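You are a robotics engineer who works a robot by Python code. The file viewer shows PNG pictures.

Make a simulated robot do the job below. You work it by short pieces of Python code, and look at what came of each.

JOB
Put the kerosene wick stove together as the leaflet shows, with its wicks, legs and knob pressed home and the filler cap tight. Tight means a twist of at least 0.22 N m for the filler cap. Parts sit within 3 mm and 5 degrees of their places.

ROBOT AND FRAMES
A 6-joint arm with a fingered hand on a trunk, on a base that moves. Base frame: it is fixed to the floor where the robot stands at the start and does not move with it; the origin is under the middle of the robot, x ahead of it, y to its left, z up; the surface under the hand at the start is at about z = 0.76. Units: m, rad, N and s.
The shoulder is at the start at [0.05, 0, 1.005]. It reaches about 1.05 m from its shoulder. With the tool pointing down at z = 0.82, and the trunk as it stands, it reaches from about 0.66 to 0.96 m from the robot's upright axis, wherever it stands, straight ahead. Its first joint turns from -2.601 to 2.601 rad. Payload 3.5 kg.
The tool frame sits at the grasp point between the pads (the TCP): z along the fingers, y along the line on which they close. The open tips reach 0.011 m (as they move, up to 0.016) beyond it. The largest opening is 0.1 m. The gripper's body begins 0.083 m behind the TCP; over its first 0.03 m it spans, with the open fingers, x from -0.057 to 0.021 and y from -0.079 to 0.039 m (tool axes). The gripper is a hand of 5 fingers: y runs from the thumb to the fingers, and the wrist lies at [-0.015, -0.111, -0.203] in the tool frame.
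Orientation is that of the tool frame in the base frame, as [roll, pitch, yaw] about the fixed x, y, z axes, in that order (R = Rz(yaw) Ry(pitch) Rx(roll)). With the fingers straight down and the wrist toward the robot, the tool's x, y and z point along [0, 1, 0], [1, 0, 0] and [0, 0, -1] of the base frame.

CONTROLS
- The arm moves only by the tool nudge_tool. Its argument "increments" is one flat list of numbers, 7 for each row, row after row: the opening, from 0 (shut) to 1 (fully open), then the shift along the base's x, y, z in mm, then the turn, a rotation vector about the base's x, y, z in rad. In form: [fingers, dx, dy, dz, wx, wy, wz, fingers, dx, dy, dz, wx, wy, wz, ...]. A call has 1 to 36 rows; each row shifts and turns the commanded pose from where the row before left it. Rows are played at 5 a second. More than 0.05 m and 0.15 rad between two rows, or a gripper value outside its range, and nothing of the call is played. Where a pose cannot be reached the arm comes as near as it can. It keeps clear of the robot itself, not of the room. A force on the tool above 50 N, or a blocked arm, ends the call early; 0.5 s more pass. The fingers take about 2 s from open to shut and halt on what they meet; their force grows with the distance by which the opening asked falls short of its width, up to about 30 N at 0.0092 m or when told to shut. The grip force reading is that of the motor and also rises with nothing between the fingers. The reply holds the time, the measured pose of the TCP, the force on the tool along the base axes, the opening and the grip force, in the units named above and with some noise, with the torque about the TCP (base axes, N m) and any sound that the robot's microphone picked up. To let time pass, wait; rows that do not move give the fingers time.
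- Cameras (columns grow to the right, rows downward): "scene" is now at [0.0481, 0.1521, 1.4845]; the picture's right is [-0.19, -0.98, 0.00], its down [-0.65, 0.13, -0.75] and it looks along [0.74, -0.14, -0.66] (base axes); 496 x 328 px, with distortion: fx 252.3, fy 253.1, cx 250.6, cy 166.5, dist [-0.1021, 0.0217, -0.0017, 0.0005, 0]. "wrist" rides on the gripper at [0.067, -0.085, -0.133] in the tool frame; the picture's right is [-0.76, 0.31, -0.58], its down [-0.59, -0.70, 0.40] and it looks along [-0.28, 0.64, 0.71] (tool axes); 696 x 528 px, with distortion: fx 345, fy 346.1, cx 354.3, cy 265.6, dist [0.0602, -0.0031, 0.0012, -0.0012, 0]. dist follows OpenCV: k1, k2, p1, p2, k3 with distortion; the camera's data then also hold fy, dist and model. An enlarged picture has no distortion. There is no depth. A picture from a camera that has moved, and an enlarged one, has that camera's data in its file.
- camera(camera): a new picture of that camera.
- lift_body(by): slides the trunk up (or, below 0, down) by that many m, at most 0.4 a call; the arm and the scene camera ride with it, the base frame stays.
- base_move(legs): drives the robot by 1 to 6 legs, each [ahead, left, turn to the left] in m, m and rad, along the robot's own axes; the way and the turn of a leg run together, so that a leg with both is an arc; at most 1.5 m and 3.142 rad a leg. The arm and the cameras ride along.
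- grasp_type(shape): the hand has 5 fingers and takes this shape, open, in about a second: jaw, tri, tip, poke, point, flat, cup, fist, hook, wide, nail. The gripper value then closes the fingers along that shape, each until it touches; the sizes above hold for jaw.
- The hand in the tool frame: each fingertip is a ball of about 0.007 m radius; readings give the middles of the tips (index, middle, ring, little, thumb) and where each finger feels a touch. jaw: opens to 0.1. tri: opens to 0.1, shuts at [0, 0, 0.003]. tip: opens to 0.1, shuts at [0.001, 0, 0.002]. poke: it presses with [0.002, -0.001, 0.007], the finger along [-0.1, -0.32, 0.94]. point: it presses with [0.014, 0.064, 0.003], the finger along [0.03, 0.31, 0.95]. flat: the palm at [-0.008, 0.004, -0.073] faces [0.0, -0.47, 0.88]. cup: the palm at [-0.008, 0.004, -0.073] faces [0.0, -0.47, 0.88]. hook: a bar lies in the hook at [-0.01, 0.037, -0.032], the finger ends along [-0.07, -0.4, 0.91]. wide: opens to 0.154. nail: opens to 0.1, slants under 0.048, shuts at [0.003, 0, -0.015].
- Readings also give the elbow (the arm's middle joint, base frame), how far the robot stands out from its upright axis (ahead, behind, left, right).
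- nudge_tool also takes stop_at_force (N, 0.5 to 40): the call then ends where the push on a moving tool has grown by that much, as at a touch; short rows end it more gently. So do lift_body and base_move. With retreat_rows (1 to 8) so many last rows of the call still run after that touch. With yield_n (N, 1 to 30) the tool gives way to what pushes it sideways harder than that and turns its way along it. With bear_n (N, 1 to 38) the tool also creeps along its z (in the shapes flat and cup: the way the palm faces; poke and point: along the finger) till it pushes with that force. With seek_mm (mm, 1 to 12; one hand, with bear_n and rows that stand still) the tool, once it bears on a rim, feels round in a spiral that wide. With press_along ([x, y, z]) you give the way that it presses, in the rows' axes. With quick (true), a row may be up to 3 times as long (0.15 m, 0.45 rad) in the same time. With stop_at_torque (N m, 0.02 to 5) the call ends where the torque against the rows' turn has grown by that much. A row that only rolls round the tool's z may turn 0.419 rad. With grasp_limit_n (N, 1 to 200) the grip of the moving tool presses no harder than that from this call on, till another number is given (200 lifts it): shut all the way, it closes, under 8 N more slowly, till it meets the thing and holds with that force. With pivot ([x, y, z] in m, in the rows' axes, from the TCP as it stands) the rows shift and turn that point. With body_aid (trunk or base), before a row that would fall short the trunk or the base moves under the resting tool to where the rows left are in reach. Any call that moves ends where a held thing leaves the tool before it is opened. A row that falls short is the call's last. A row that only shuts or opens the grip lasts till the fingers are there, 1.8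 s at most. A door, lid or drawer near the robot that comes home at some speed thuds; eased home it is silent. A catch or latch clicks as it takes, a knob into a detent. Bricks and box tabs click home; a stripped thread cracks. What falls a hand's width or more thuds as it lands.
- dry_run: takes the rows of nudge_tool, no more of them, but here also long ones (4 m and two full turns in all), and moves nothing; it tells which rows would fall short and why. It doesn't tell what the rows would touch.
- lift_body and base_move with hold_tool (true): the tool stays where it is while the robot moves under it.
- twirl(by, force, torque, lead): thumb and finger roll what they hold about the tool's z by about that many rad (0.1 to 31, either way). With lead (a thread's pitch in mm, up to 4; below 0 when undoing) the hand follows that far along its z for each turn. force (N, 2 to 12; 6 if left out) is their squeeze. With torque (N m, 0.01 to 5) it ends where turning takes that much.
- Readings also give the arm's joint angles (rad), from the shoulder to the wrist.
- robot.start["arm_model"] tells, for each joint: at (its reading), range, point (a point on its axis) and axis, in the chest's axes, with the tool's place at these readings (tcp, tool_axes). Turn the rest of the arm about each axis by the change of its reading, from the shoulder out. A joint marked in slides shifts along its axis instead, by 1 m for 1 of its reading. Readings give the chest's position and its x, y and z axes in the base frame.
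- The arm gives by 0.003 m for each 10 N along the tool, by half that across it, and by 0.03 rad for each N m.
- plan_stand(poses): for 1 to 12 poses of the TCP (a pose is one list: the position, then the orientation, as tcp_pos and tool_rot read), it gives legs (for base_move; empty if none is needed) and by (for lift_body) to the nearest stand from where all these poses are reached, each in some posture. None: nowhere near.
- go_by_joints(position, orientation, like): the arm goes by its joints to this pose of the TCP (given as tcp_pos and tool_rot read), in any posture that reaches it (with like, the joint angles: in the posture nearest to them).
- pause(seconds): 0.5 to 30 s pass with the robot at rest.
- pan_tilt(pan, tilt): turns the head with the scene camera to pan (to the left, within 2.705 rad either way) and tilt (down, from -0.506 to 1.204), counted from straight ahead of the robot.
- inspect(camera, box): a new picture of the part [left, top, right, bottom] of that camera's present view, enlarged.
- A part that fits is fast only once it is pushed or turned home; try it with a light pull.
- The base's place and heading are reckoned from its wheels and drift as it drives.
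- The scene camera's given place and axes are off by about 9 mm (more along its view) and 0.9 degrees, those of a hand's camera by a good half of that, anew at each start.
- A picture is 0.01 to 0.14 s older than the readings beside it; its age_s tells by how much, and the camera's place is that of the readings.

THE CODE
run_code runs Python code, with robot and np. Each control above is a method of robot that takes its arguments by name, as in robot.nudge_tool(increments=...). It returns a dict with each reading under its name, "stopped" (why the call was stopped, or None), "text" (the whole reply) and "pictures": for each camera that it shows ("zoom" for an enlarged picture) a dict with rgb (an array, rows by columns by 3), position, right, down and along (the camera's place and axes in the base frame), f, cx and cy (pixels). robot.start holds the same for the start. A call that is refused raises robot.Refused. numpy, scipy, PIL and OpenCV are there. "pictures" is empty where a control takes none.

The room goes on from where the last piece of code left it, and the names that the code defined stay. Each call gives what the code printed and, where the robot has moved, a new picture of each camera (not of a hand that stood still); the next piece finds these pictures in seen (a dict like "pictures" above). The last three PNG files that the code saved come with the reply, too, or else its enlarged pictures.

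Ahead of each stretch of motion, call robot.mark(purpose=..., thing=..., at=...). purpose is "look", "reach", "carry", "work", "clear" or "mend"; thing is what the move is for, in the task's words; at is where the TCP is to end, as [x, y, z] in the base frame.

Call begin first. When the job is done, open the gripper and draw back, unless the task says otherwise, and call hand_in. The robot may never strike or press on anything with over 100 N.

Request:
begin()

```text
The code runs in /workdir/runs/start0.
clock: 0.0
tcp_pos: [0.7036, -0.2416, 1.0064]
tool_rot: [3.141, 0.0, 1.571]
ft_force: [-0.8, -0.5, -0.2]
wrist_torque: [0.01, -0.02, -0.03]
finger_gap: 0.0998
grasp_force: 0.0
shape: jaw
fingertips: [[0.005, 0.0549, 0.0002], [-0.0111, 0.0563, 0.0043], [-0.0281, 0.0574, -0.0002], [-0.043, 0.0538, -0.0213], [0.0003, -0.0575, 0.0029]]
joint angles: [0.443, 1.901, 0.0, 0.154, 0.271, -1.312, -0.433]
elbow: [0.5084, -0.2173, 1.1794]
trunk travel left (down, up): [-0.5, 0.21]
robot x, y, heading: [-0.0001, -0.0014, -0.002]
stands out: [0.774, 0.31, 0.31, 0.31]
chest position: [0.0014, 0.0008, 1.0055]
chest axes: [[1.0, 0.0, -0.0007], [0.0, 1.0, -0.0001], [0.0007, 0.0001, 1.0]]
head pan, tilt: [-0.194, 0.719]
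at 0 s; pictures: scene, wrist
```

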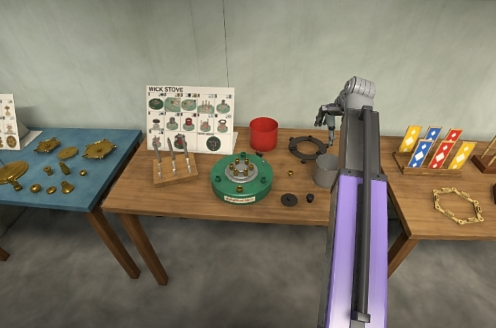

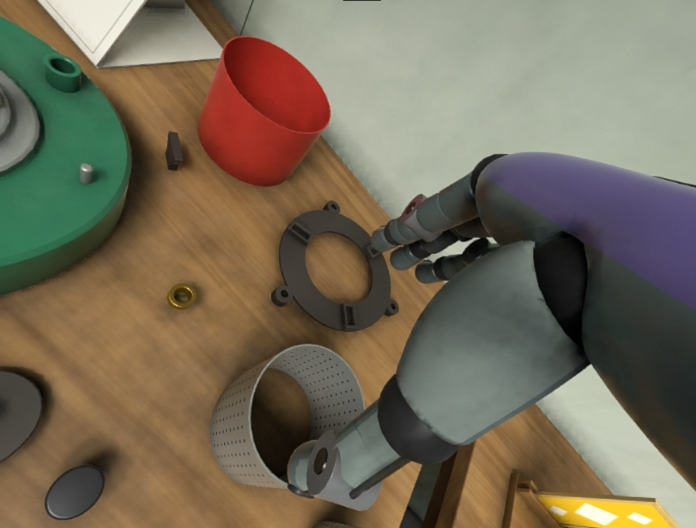

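```python
from PIL import Image
import json
print(robot.start.keys())
print(robot.start['arm_model'])
def sv(p,name,s=1):
    im=Image.fromarray(p['rgb'])
    if s!=1: im=im.resize((int(im.width*s),int(im.height*s)),Image.LANCZOS)
    im.save(name)
r=robot.inspect(camera='scene',box=[140,80,240,160]); z1=r['pictures']['zoom']; sv(z1,'z1.png'); print(z1['rgb'].shape, {k:v for k,v in z1.items() if k!='rgb'})
r=robot.inspect(camera='scene',box=[200,130,290,210]); z2=r['pictures']['zoom']; sv(z2,'z2.png')
r=robot.inspect(camera='scene',box=[240,110,350,215]); z3=r['pictures']['zoom']; sv(z3,'z3.png')
```

```text
dict_keys(['stopped', 'text', 'clock', 'tcp_pos', 'tool_rot', 'ft_force', 'wrist_torque', 'finger_gap', 'grasp_force', 'shape', 'fingertips', 'joint angles', 'elbow', 'trunk travel left (down, up)', 'robot x, y, heading', 'stands out', 'chest position', 'chest axes', 'head pan, tilt', 'pictures', 'arm_model'])
{'at': [0.44244, 1.90136, 0.0, 0.15341, 0.26983, -1.31266, -0.43214], 'range': [[-2.56563, 2.56563], [0.66323, 2.40855], [0.0, 0.0], [0.0, 0.33161], [-2.86234, 2.86234], [-2.00713, 2.00713], [-3.00197, 3.00197]], 'point': [[0.0493, -0.0001, -0.1296], [0.0492, -0.0001, 0.0004], [0.3569, -0.1459, 0.1174], [0.505, -0.2161, 0.1738], [0.505, -0.2161, 0.1738], [0.5905, -0.2566, 0.2063], [0.6296, -0.2566, 0.1544]], 'axis': [[0.0007, 0.0001, -1.0], [-0.4282, -0.9037, -0.0004], [0.0, 0.0, 0.0], [0.8545, -0.405, 0.3251], [0.8545, -0.405, 0.3251], [-0.3344, -0.908, -0.2524], [0.6024, 0.0, -0.7982]], 'slides': [False, False, False, True, False, False, False], 'tcp': [0.7019, -0.2416, 0.0034], 'tool_axes': [[0.0001, 1.0, 0.0001], [1.0, -0.0001, 0.0008], [0.0008, 0.0001, -1.0]]}
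(324, 496, 3) {'position': array([0.0481, 0.1521, 1.4845]), 'right': array([-1.920e-01, -9.814e-01,  2.000e-04]), 'down': array([-0.6474,  0.1265, -0.7516]), 'along': array([ 0.7376, -0.1444, -0.6597]), 'f': 994.4, 'cx': 493.8, 'cy': 349.8, 'age_s': 0.043}
at 0 s; pictures: z1.png, z2.png, z3.png
```

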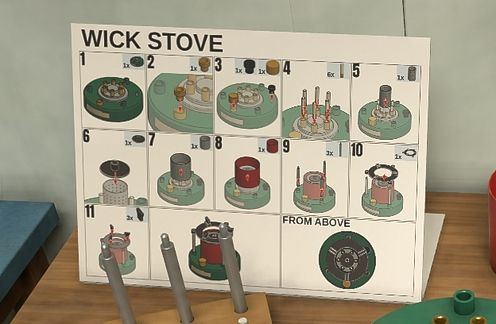

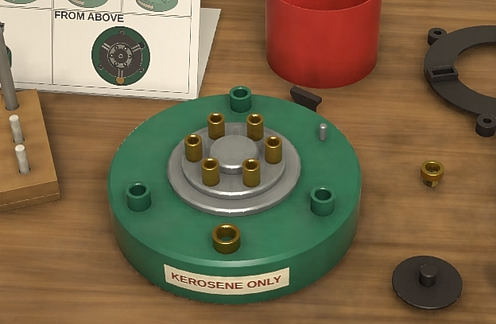

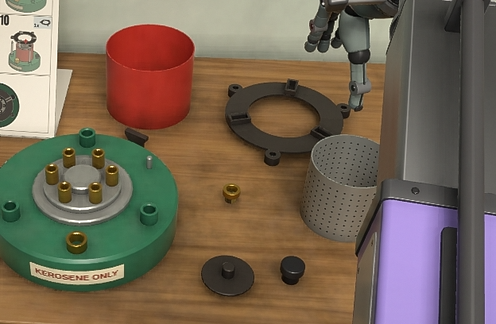

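```python
def zoom(box,name,cam='scene',s=2):
    r=robot.inspect(camera=cam,box=box); z=r['pictures']['zoom']; sv(z,name,s); return z
a=zoom([146,91,186,117],'z1.png')
b=zoom([176,93,216,119],'z2.png')
c=zoom([196,93,236,119],'z3.png')
print(a['f'],a['rgb'].shape)
```

```text
2965.9 (324, 496, 3)
at 0 s; pictures: z1.png, z2.png, z3.png
```

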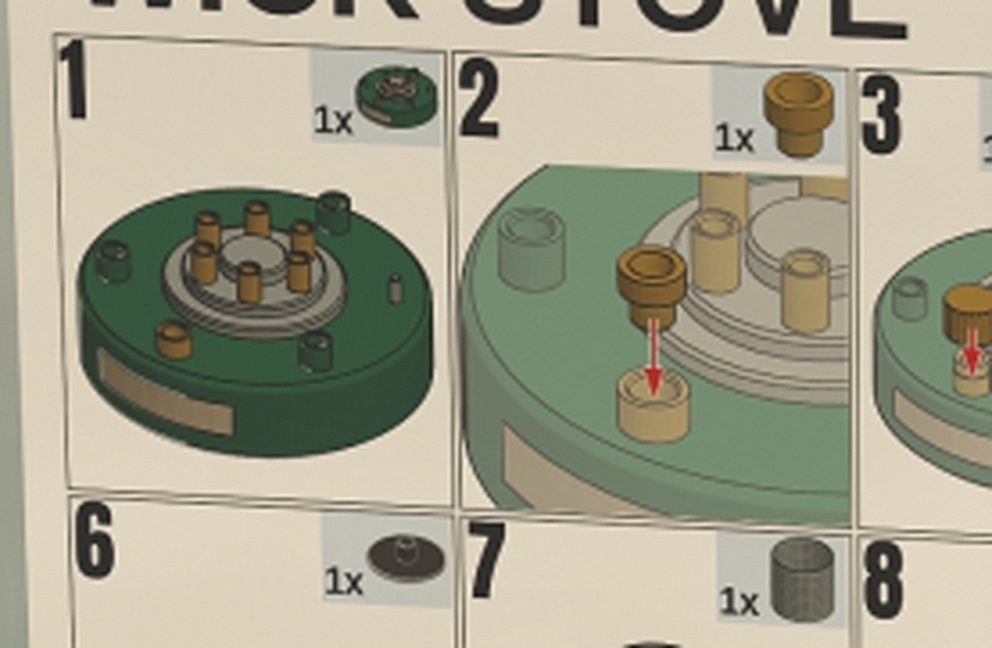

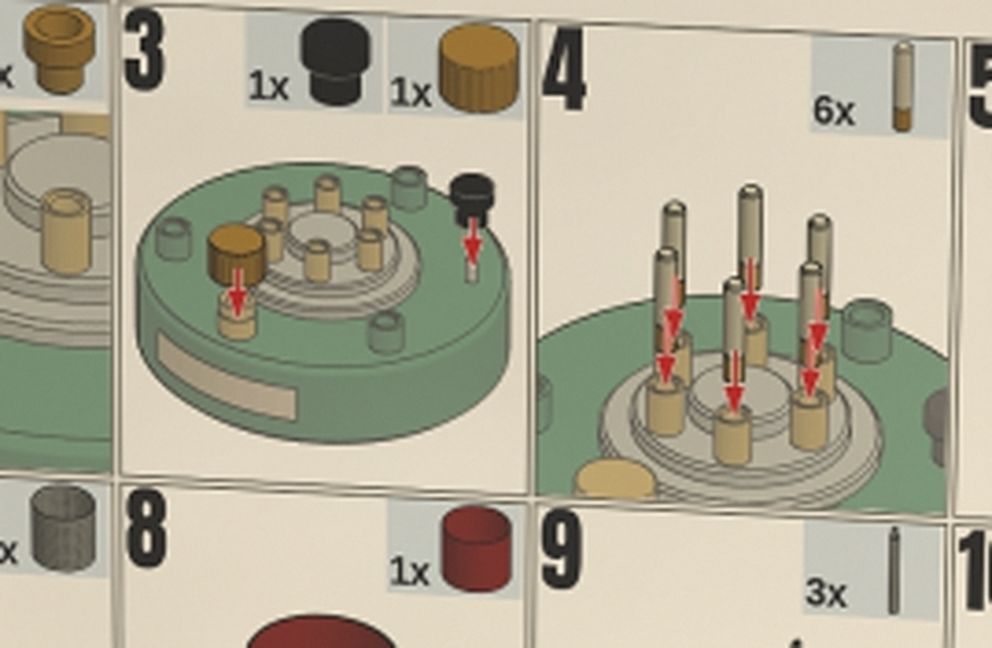

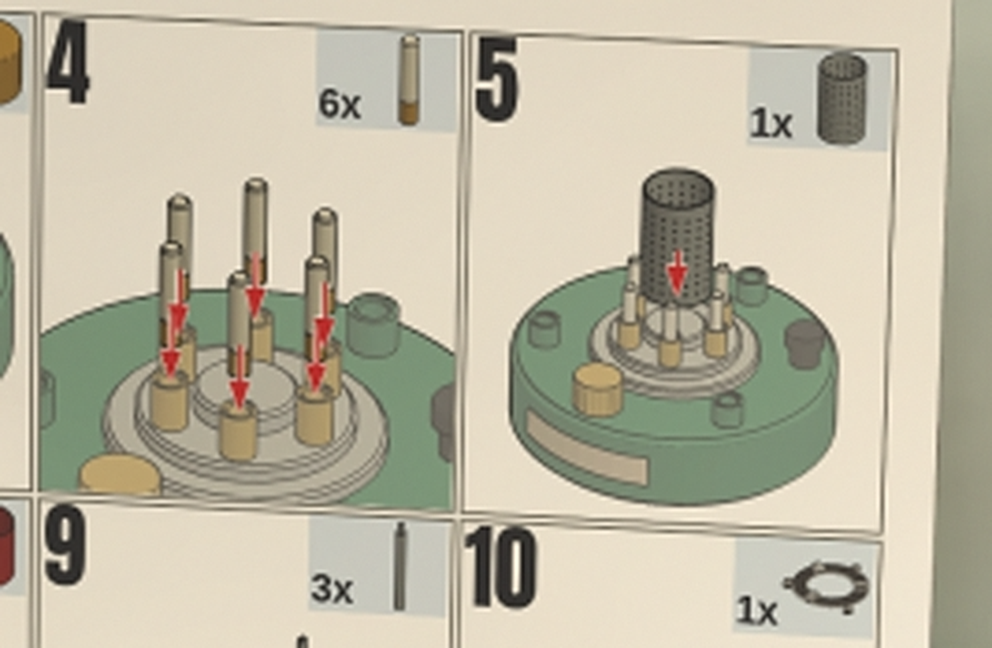

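```python
a=zoom([146,110,191,138],'z1.png')
b=zoom([188,110,233,138],'z2.png')
c=zoom([146,126,236,158],'z3.png')
```

```text
at 0 s; pictures: z1.png, z2.png, z3.png
```

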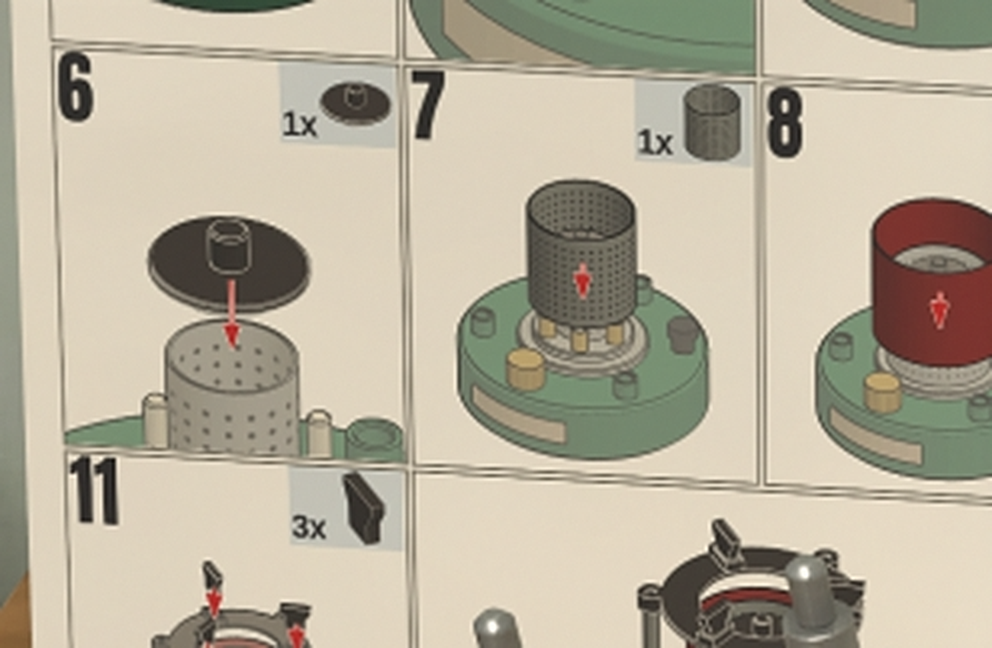

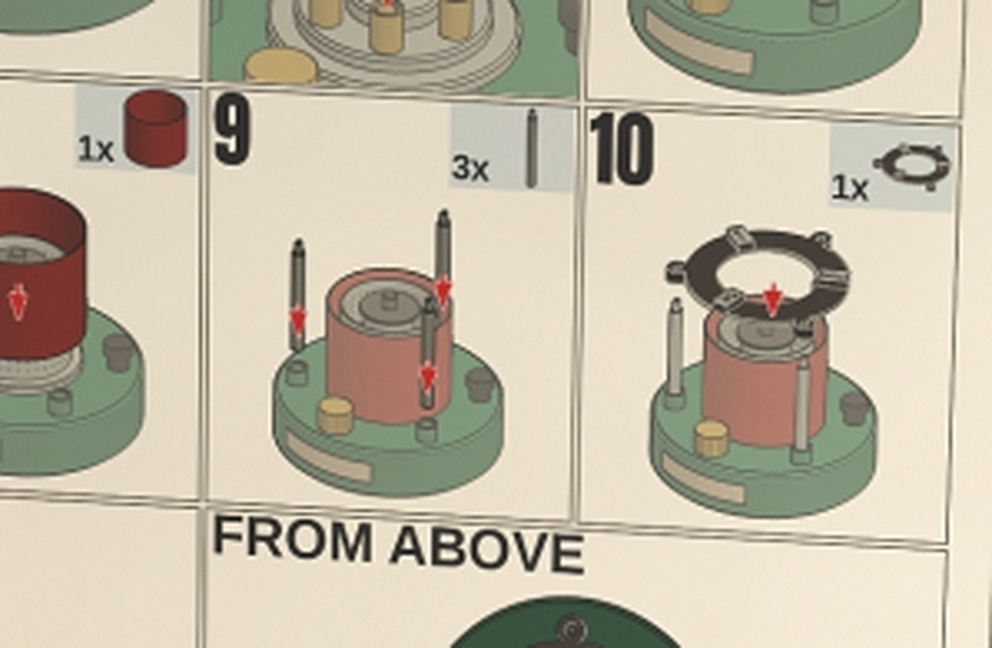

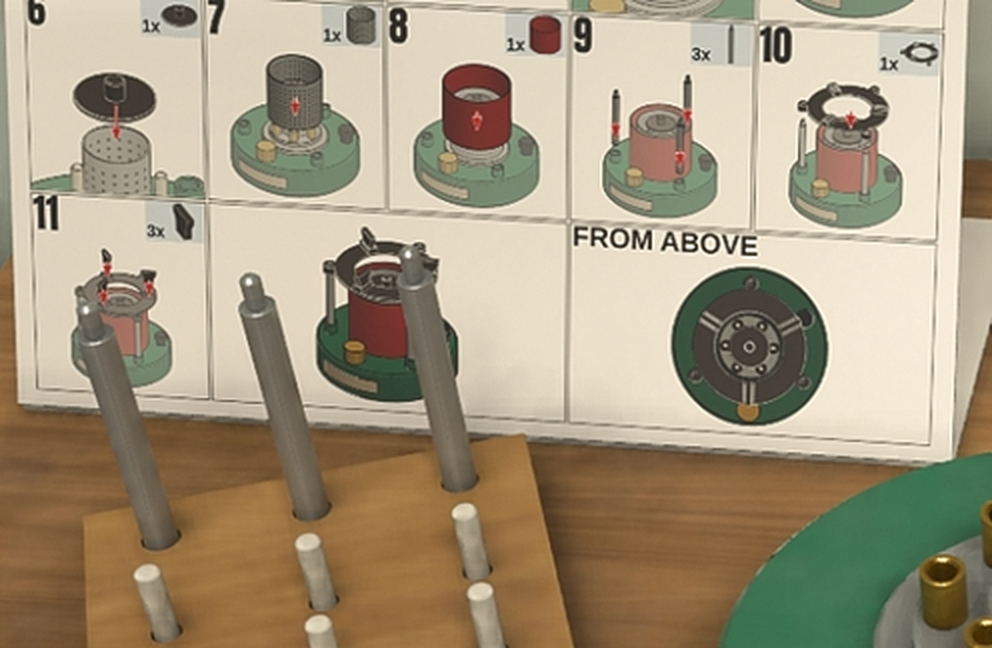

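```python
a=zoom([148,128,174,152],'z1.png')
b=zoom([168,128,228,156],'z2.png')
c=zoom([140,130,210,192],'z3.png')
```

```text
at 0 s; pictures: z1.png, z2.png, z3.png
```

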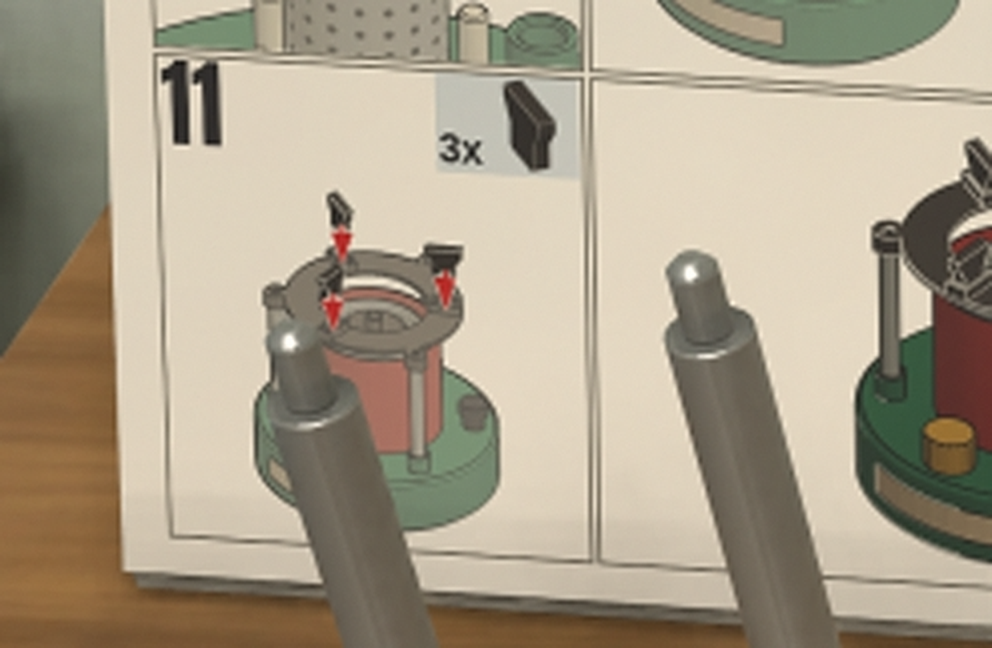

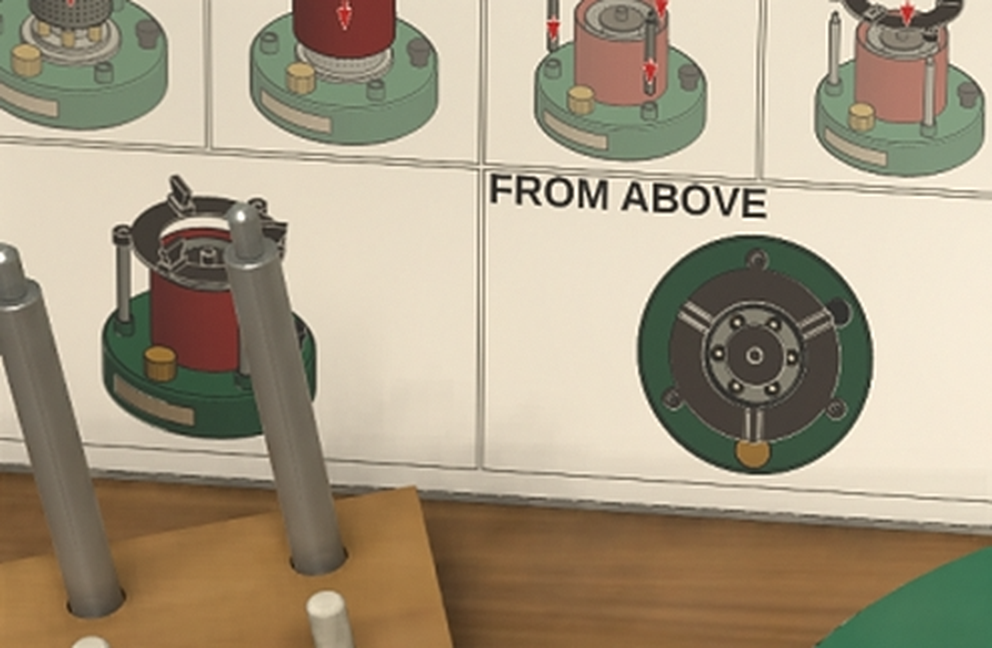

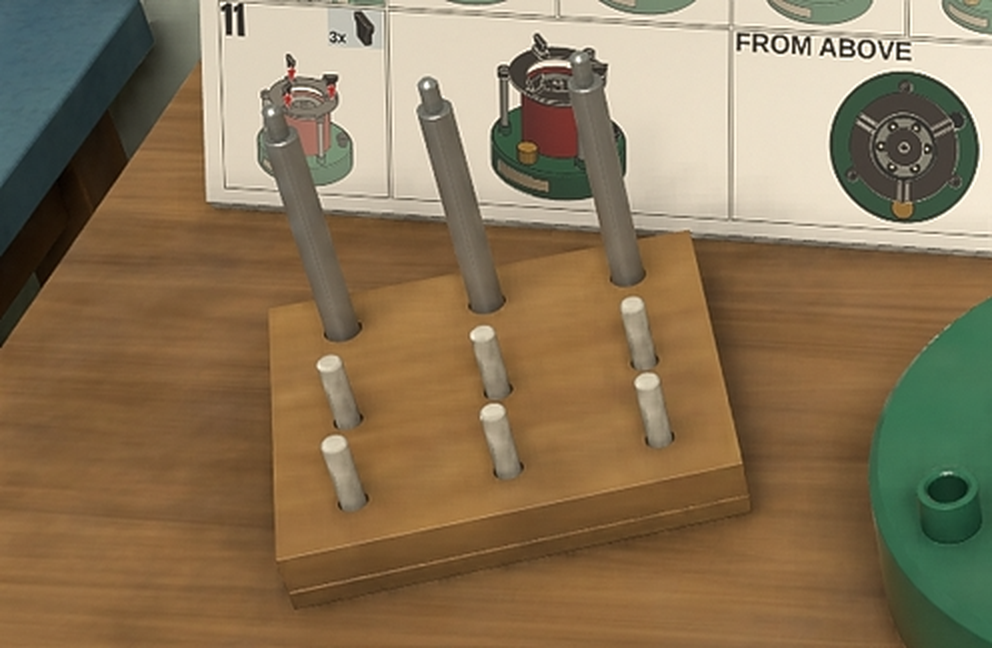

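```python
a=zoom([0,0,348,264],'z1.png','wrist',1.5)
b=zoom([0,264,348,528],'z2.png','wrist',1.5)
c=zoom([200,264,548,528],'z3.png','wrist',1.5)
```

```text
at 0 s; pictures: z1.png, z2.png, z3.png
```

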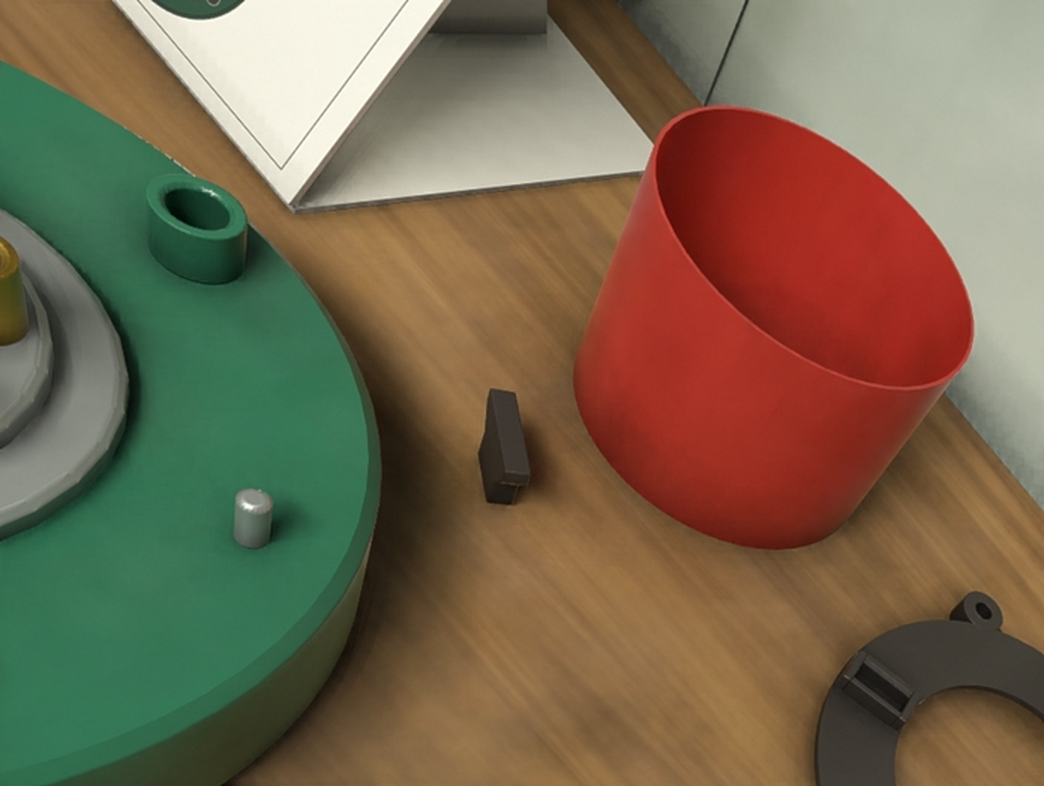

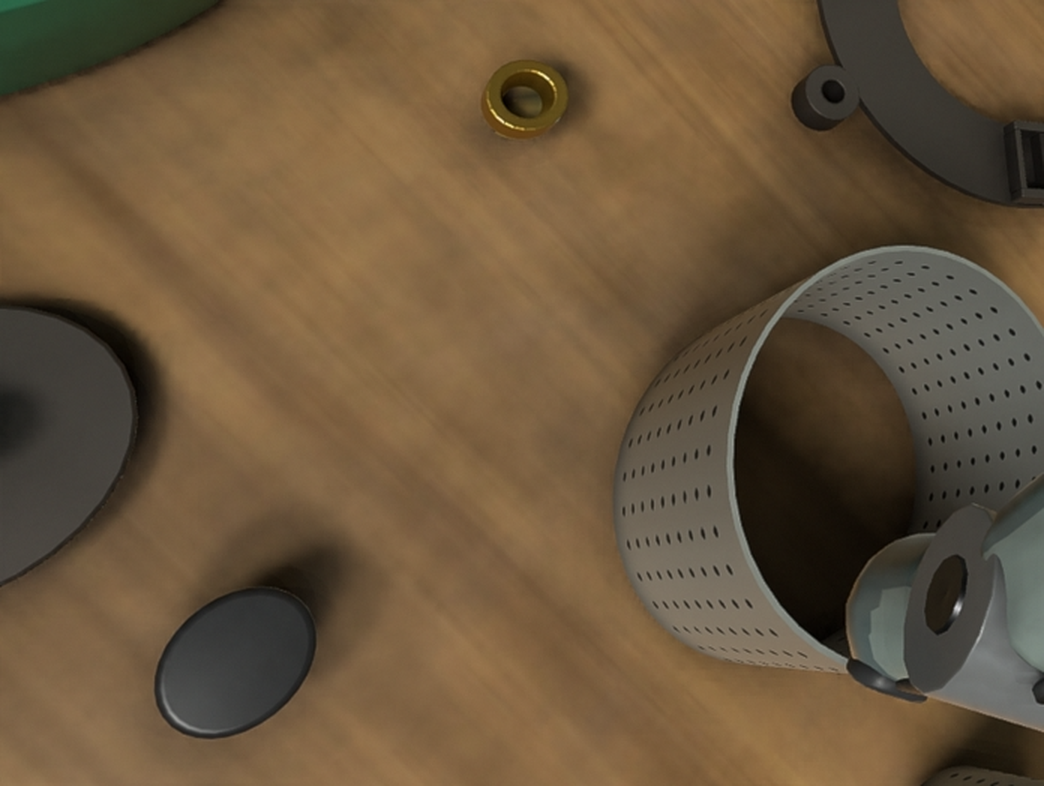

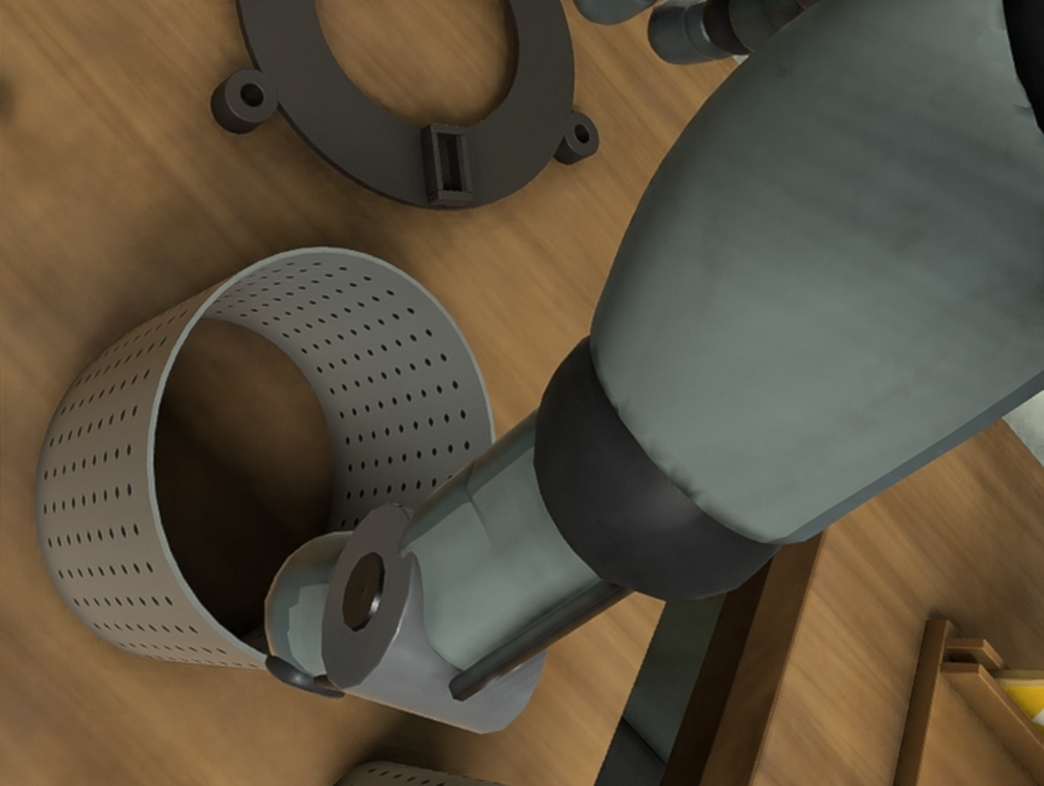

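```python
import cv2, pickle
from scipy.spatial.transform import Rotation as Rot
from scipy.optimize import least_squares
np.set_printoptions(precision=4,suppress=True,linewidth=160)
S0=robot.start['pictures']['scene']; W0=robot.start['pictures']['wrist']
print({k:v for k,v in S0.items() if k!='rgb'}); print({k:v for k,v in W0.items() if k!='rgb'})
def camR(p):
    M=np.array([p['right'],p['down'],p['along']]).T
    U,_,Vt=np.linalg.svd(M); return U@Vt
def Kof(p): return np.array([[p['f'],0,p['cx']],[0,p.get('fy',p['f']),p['cy']],[0,0,1.]])
def normpt(p,uv):
    uv=np.array(uv,float).reshape(-1,1,2)
    d=np.array(p['dist'],float) if 'dist' in p and p['dist'] is not None else np.zeros(5)
    return cv2.undistortPointsIter(uv,Kof(p),d,None,None,(cv2.TERM_CRITERIA_COUNT|cv2.TERM_CRITERIA_EPS,50,1e-9)).reshape(-1,2)
def ray(p,uv):
    n=normpt(p,uv)[0]; d=camR(p)@np.array([n[0],n[1],1.]); return np.array(p['position'],float),d/np.linalg.norm(d)
def onz(p,uv,z):
    o,d=ray(p,uv); return o+d*(z-o[2])/d[2]
def proj(p,X):
    X=np.array(X,float).reshape(-1,3); Xc=(X-p['position'])@camR(p)
    d=np.array(p['dist'],float) if 'dist' in p and p['dist'] is not None else np.zeros(5)
    return cv2.projectPoints(Xc,np.zeros(3),np.zeros(3),Kof(p),d)[0].reshape(-1,2)
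def tri(obs):
    A=np.zeros((3,3));b=np.zeros(3);rs=[]
    for p,uv in obs:
        o,d=ray(p,uv);P=np.eye(3)-np.outer(d,d);A+=P;b+=P@o;rs.append((o,P))
    X=np.linalg.solve(A,b); return X,[round(float(np.linalg.norm(P@(X-o))),4) for o,P in rs]
for n,s,w in [('sock_far',(240,98),(62,66)),('spindle',(323,126),(86,168))]:
    print(n,tri([(z2,s),(W0,w)]))
for n,s,w in [('strainer',(232,189),(182,296)),('knob',(293,265),(75,492)),('eye1',(272,154),(283,294)),('eye2',(235,87),(332,206)),('eye3',(346,106),(394,307))]:
    print(n,tri([(z3,s),(W0,w)]))
for n,uv in [('tank c',(241,168)),('rack',(175,170)),('rackcorner',(154,187)),('table fl',(100,208)),('table fr',(410,235)),('table back',(300,128)),('red',(263,145)),('disc',(289,200))]:
    print(n,onz(S0,uv,0.76))
```

```text
{'position': array([0.0481, 0.1521, 1.4845]), 'right': array([-0.192 , -0.9814,  0.0002]), 'down': array([-0.6474,  0.1265, -0.7516]), 'along': array([ 0.7376, -0.1444, -0.6597]), 'f': 252.3, 'cx': 250.6, 'cy': 166.5, 'fy': 253.1, 'dist': array([-0.1021,  0.0217, -0.0017,  0.0005,  0.    ]), 'model': 'radial', 'age_s': 0.043}
{'position': array([ 0.6196, -0.1747,  1.1404]), 'right': array([ 0.3072, -0.7562,  0.5778]), 'down': array([-0.7031, -0.5895, -0.3977]), 'along': array([ 0.6413, -0.2841, -0.7127]), 'f': 345.0, 'cx': 354.3, 'cy': 265.6, 'fy': 346.1, 'dist': array([ 0.0602, -0.0031,  0.0012, -0.0012,  0.    ]), 'model': 'radial', 'age_s': 0.042}
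sock_far (array([0.8622, 0.027 , 0.8357]), [0.0045, 0.0045])
spindle (array([ 0.7949, -0.0461,  0.8374]), [0.0009, 0.0009])
strainer (array([ 0.771 , -0.1604,  0.7808]), [0.0021, 0.0021])
knob (array([ 0.6149, -0.1883,  0.7921]), [0.0044, 0.0044])
eye1 (array([ 0.8469, -0.2487,  0.7665]), [0.0031, 0.0031])
eye2 (array([ 1.0319, -0.2495,  0.761 ]), [0.0007, 0.0007])
eye3 (array([ 0.938 , -0.4066,  0.768 ]), [0.0046, 0.0046])
tank c [0.8565 0.0361 0.76  ]
rack [0.8982 0.3189 0.76  ]
rackcorner [0.8098 0.4011 0.76  ]
table fl [0.7333 0.6001 0.76  ]
table fr [ 0.4011 -0.4773  0.76  ]
table back [ 1.1104 -0.3226  0.76  ]
red [ 1.0005 -0.0953  0.76  ]
disc [ 0.6415 -0.1127  0.76  ]
at 0 s; pictures: none, as the robot has not moved
```

```python
T1=zoom([218,150,264,180],'z1.png')
T2=zoom([208,146,276,206],'z2.png')
T3=zoom([274,164,320,208],'z3.png')
for t in (T1,T2,T3): print(t['f'],t['cx'],t['cy'],t['rgb'].shape)
```

```text
2712.8 351.2 178.3 (324, 496, 3)
1360.7 294.6 110.5 (324, 496, 3)
1847.0 -94.5 18.0 (324, 496, 3)
at 0 s; pictures: z1.png, z2.png, z3.png
```

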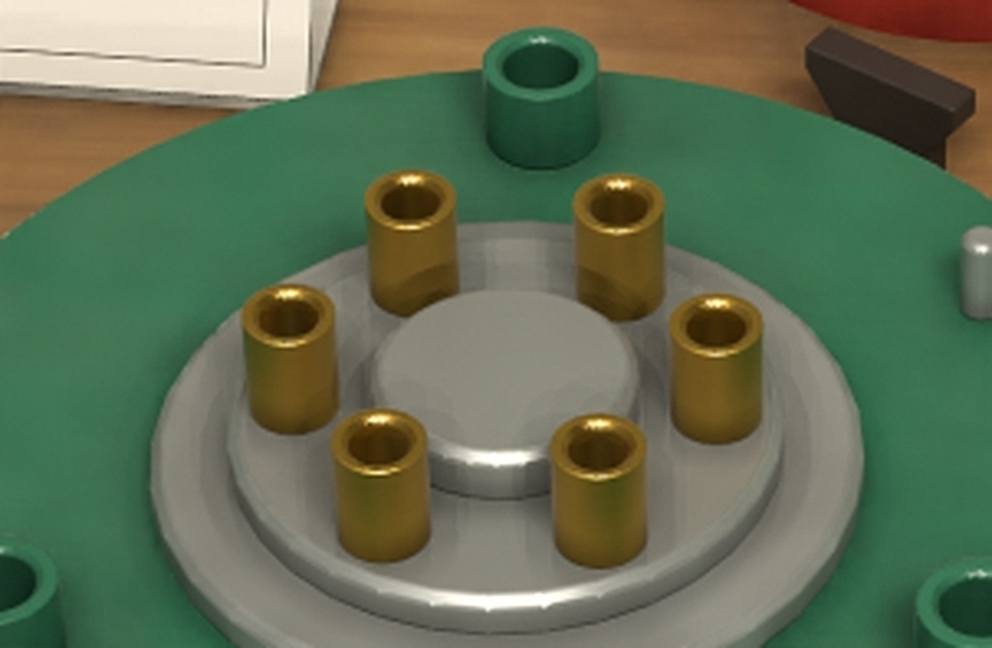

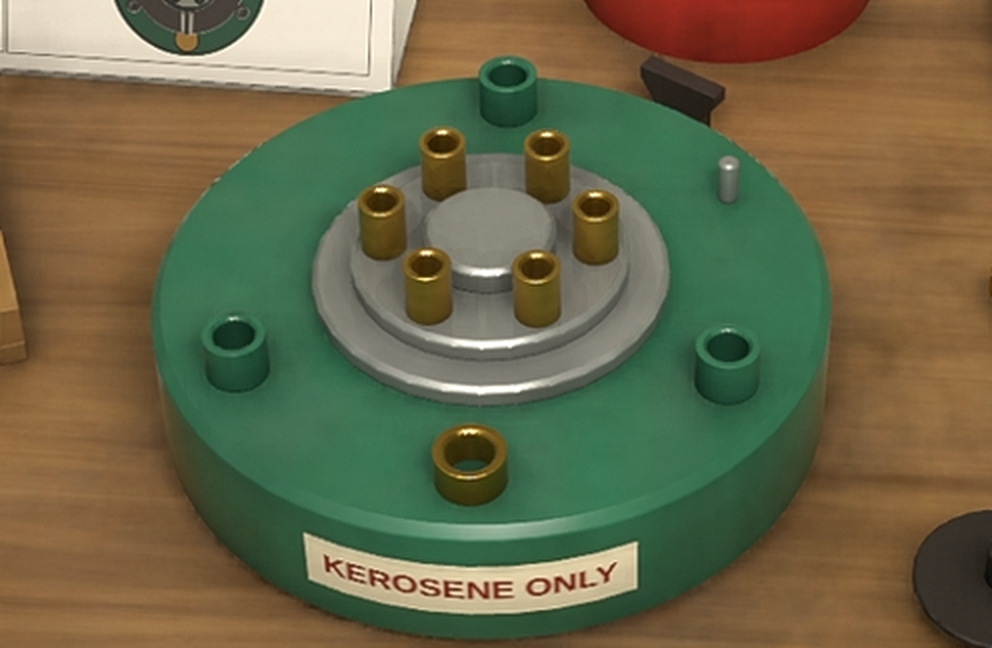

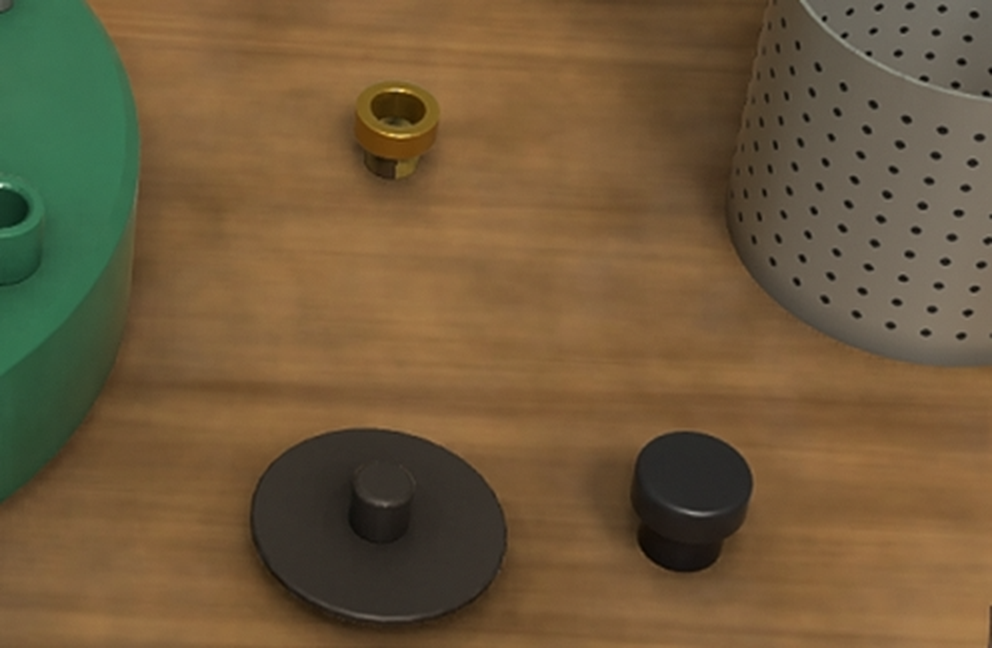

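```python
R0=np.array([[0,1,0],[1,0,0],[0,0,-1.]])
def Rpsi(deg): return Rot.from_euler('z',deg,degrees=True).as_matrix()@R0
def Rof(r): return Rot.from_euler('xyz',r['tool_rot']).as_matrix()
ST={'r':robot.start,'g':1.0}
LOG=[]
def upd(r,show=True):
    ST['r']=r; LOG.append({k:v for k,v in r.items() if k!='pictures'})
    if show:
        R=Rof(r); d=Rot.from_matrix(R@R0.T).as_euler('xyz',degrees=True)
        print('t',r['clock'],'p',np.array(r['tcp_pos']),'tilt/psi',d.round(2),'F',r['ft_force'],'T',r['wrist_torque'],'gap',r['finger_gap'],'gf',r['grasp_force'],'STOP:',r['stopped'])
    return r
def P(): return np.array(ST['r']['tcp_pos'],float)
def RR(): return Rof(ST['r'])
def path_rows(wps,v=0.04,w=0.12,blend=0.03,p0=None,R_0=None,g0=None,ease=True,nmin=1):
    # wps: list of (pos, R or psi or None, grip or None); smooth rows through the waypoints
    p=P() if p0 is None else np.array(p0,float); R=RR() if R_0 is None else R_0; g=ST['g'] if g0 is None else g0
    pts=[(p,R,g)]
    for q,Rq,gq in wps:
        Rq=pts[-1][1] if Rq is None else (Rpsi(Rq) if np.isscalar(Rq) else Rq)
        pts.append((np.array(q,float),Rq,pts[-1][2] if gq is None else gq))
    D=[];c=[0]
    for (a,Ra,ga),(b,Rb,gb) in zip(pts[:-1],pts[1:]):
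        rv=Rot.from_matrix(Rb@Ra.T).as_rotvec()
        D.append(np.r_[b-a,rv,gb-ga]); c.append(c[-1]+max(np.linalg.norm(b-a)/v,np.linalg.norm(rv)/w,1e-3))
    c=np.array(c);L=c[-1]
    def at(s):
        s=min(max(s,0),L);i=min(np.searchsorted(c,s,side='right')-1,len(D)-1);u=(s-c[i])/(c[i+1]-c[i])
        return pts[i][0]+u*D[i][:3],Rot.from_rotvec(u*D[i][3:6]).as_matrix()@pts[i][1],pts[i][2]+u*D[i][6]
    n=max(int(np.ceil(L+(1.5 if ease else 0)-1e-9)),nmin)
    wt=np.ones(n)
    if ease and n>=3: wt[0]=0.5;wt[-1]=0.3; wt[-2]=min(wt[-2],0.7)
    s=np.cumsum(wt)/wt.sum()*L
    rows=[];pp,Rp=p,R
    for k,sk in enumerate(s):
        q,Rq,gq=at(sk)
        if blend>0 and k<n-1:
            h=min(blend/v/2,sk,L-sk); q=(at(sk-h)[0]+2*q+at(sk+h)[0])/4
        rows.append([float(np.clip(gq,0,1)),*((q-pp)*1000),*Rot.from_matrix(Rq@Rp.T).as_rotvec()]);pp,Rp=q,Rq
    return rows
def flat(rows): return [float(x) for r in rows for x in r]
def play(rows,show=True,**kw):
    r=None
    for i in range(0,len(rows),36):
        r=robot.nudge_tool(increments=flat(rows[i:i+36]),**kw); ST['g']=rows[min(i+35,len(rows)-1)][0]; upd(r,show)
        if r['stopped']: break
    return r
def go(wps,v=0.04,w=0.12,blend=0.03,still=0,show=True,**kw):
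    rows=path_rows(wps,v,w,blend); rows+= [[rows[-1][0],0,0,0,0,0,0]]*still
    return play(rows,show,**kw)
def dry(wps,**kw):
    rows=path_rows(wps,v=0.2,w=0.5,blend=0,**kw); print(robot.dry_run(increments=flat(rows))['text'])
dry([([0.771,-0.16,0.86],30,0.5),([0.771,-0.16,0.775],30,0.5),([0.771,-0.16,0.88],30,0.5),([0.69,0.055,0.88],45,0.5),([0.69,0.055,0.84],45,0.5)])
for n,uv,z in [('neck',(470,452),0.835),('sockF',(507,73),0.838),('sockL',(235,331),0.838),('sockR',(728,343),0.838),('c',(489,226),0.843),('spindle',(728,163),0.838)]:
    print(n,onz(T2,np.array(uv)/2,z))
```

```text
every row is in reach
fingertips at the last pose, as now bent (base frame): [[0.724, 0.098, 0.841], [0.737, 0.087, 0.837], [0.749, 0.075, 0.841], [0.757, 0.062, 0.862], [0.648, 0.014, 0.838]]
neck [0.6685 0.0707 0.835 ]
sockF [0.8616 0.025  0.838 ]
sockL [0.738  0.1413 0.838 ]
sockR [ 0.6997 -0.0239  0.838 ]
c [0.7696 0.0472 0.843 ]
spindle [ 0.793  -0.0459  0.838 ]
at 0 s; pictures: scene, wrist
```

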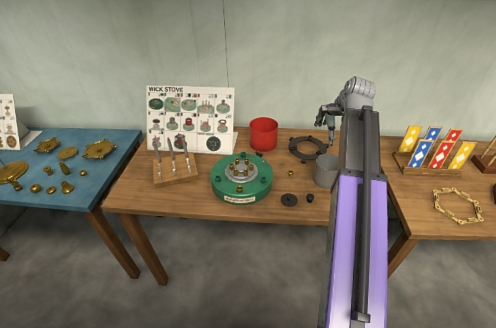

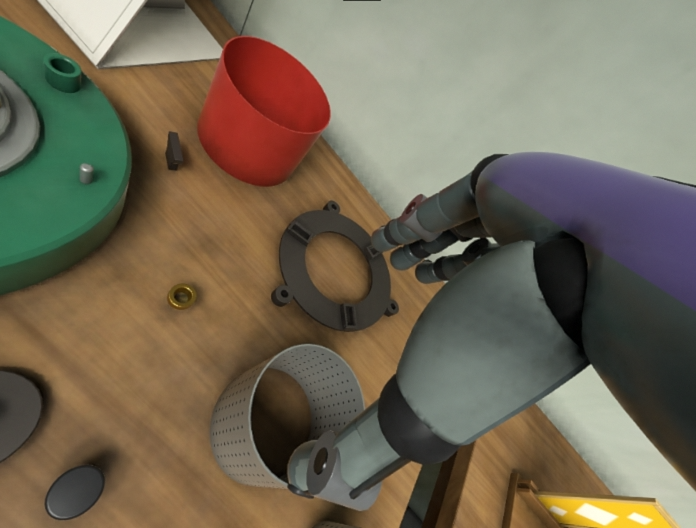

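```python
import time
VIEWS=[]
def zbox(cam,X,half):
    # enlarged picture around base point X; half = half width in px of the plain picture
    p=CUR[cam]; uv=proj(p,X)[0]; H,W=p['rgb'].shape[:2]; hh=half*H/W
    u=min(max(uv[0],half),W-half); v=min(max(uv[1],hh),H-hh)
    box=[int(round(u-half)),int(round(v-hh)),int(round(u+half)),int(round(v+hh))]
    z=robot.inspect(camera=cam,box=box)['pictures']['zoom']; z['cam']=cam; z['pose']=len(VIEWS)-1; return z
CUR={}
def snap(tiles=False):
    rs=[robot.camera(camera='wrist') for i in range(3)]
    w=rs[-1]['pictures']['wrist']; s=robot.camera(camera='scene')['pictures']['scene']
    CUR['wrist']=w;CUR['scene']=s
    V={'wrist':w,'scene':s,'r':{k:v for k,v in rs[-1].items() if k!='pictures'},'tiles':[]}
    VIEWS.append(V); w['cam']='wrist';s['cam']='scene';w['pose']=s['pose']=len(VIEWS)-1
    if tiles:
        for j in range(3):
            for i in range(3):
                z=robot.inspect(camera='wrist',box=[i*232,j*176,(i+1)*232,(j+1)*176])['pictures']['zoom']; z['cam']='wrist';z['pose']=len(VIEWS)-1;V['tiles'].append(z)
    return V,rs
t0=time.time()
V,rs=snap(True)
for r in rs: print(r.get('tcp_pos'),r.get('tool_rot'),r['pictures']['wrist']['position'],r['pictures']['wrist']['along'])
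print(rs[0]['text'])
print(time.time()-t0)
robot.mark(purpose='reach',thing='filler strainer',at=[0.771,-0.16,0.777])
r=upd(robot.grasp_type(shape='tri')); print(r['fingertips'])
r=go([([0.755,-0.165,0.915],15,0.6)])
print(r['text'])
V,rs=snap(True)
```

```text
None None [ 0.6196 -0.1747  1.1404] [ 0.6413 -0.2841 -0.7127]
None None [ 0.6196 -0.1747  1.1404] [ 0.6413 -0.2841 -0.7127]
None None [ 0.6196 -0.1747  1.1404] [ 0.6413 -0.2841 -0.7127]
taken
7.859663724899292
t 0.9 p [ 0.7033 -0.2413  1.0066] tilt/psi [0.   0.03 0.01] F [-0.8, 0.4, 0.1] T [-0.03, 0.04, 0.02] gap 0.1 gf 0.0 STOP: None
[[0.0088, 0.0549, -0.0004], [-0.0087, 0.0573, 0.0045], [-0.0239, -0.0146, -0.0347], [-0.0348, -0.0136, -0.0431], [0.0003, -0.0575, 0.0029]]
t 3.2 p [ 0.7557 -0.1657  0.9161] tilt/psi [ 0.    0.03 14.85] F [-0.1, 0.9, -0.1] T [-0.02, -0.02, -0.04] gap 0.0642 gf 0.1 STOP: None
clock: 3.2
tcp_pos: [0.7557, -0.1657, 0.9161]
tool_rot: [-3.141, 0.0, 1.83]
ft_force: [-0.1, 0.9, -0.1]
wrist_torque: [-0.02, -0.02, -0.04]
finger_gap: 0.0642
grasp_force: 0.1
shape: tri
fingertips: [[0.0095, 0.0371, 0.0041], [-0.0093, 0.0373, 0.0041], [-0.0243, -0.0174, -0.0398], [-0.0341, -0.0157, -0.0491], [0.0006, -0.0373, 0.002]]
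joint angles: [0.333, 1.751, 0.0, 0.166, 0.367, -1.216, -0.625]
elbow: [0.5579, -0.174, 1.1071]
joints allow a turn about the tool's z of: [2.443, -0.524]
trunk travel left (down, up): [-0.5, 0.21]
robot x, y, heading: [-0.0001, -0.0014, -0.002]
stands out: [0.823, 0.31, 0.31, 0.31]
chest position: [0.0015, 0.0009, 1.0055]
chest axes: [[1.0, 0.0, -0.0009], [0.0, 1.0, -0.0002], [0.0009, 0.0002, 1.0]]
head pan, tilt: [-0.194, 0.719]
at 3 s; pictures: scene, wrist, 047_zoom.png, 048_zoom.png, 049_zoom.png
```

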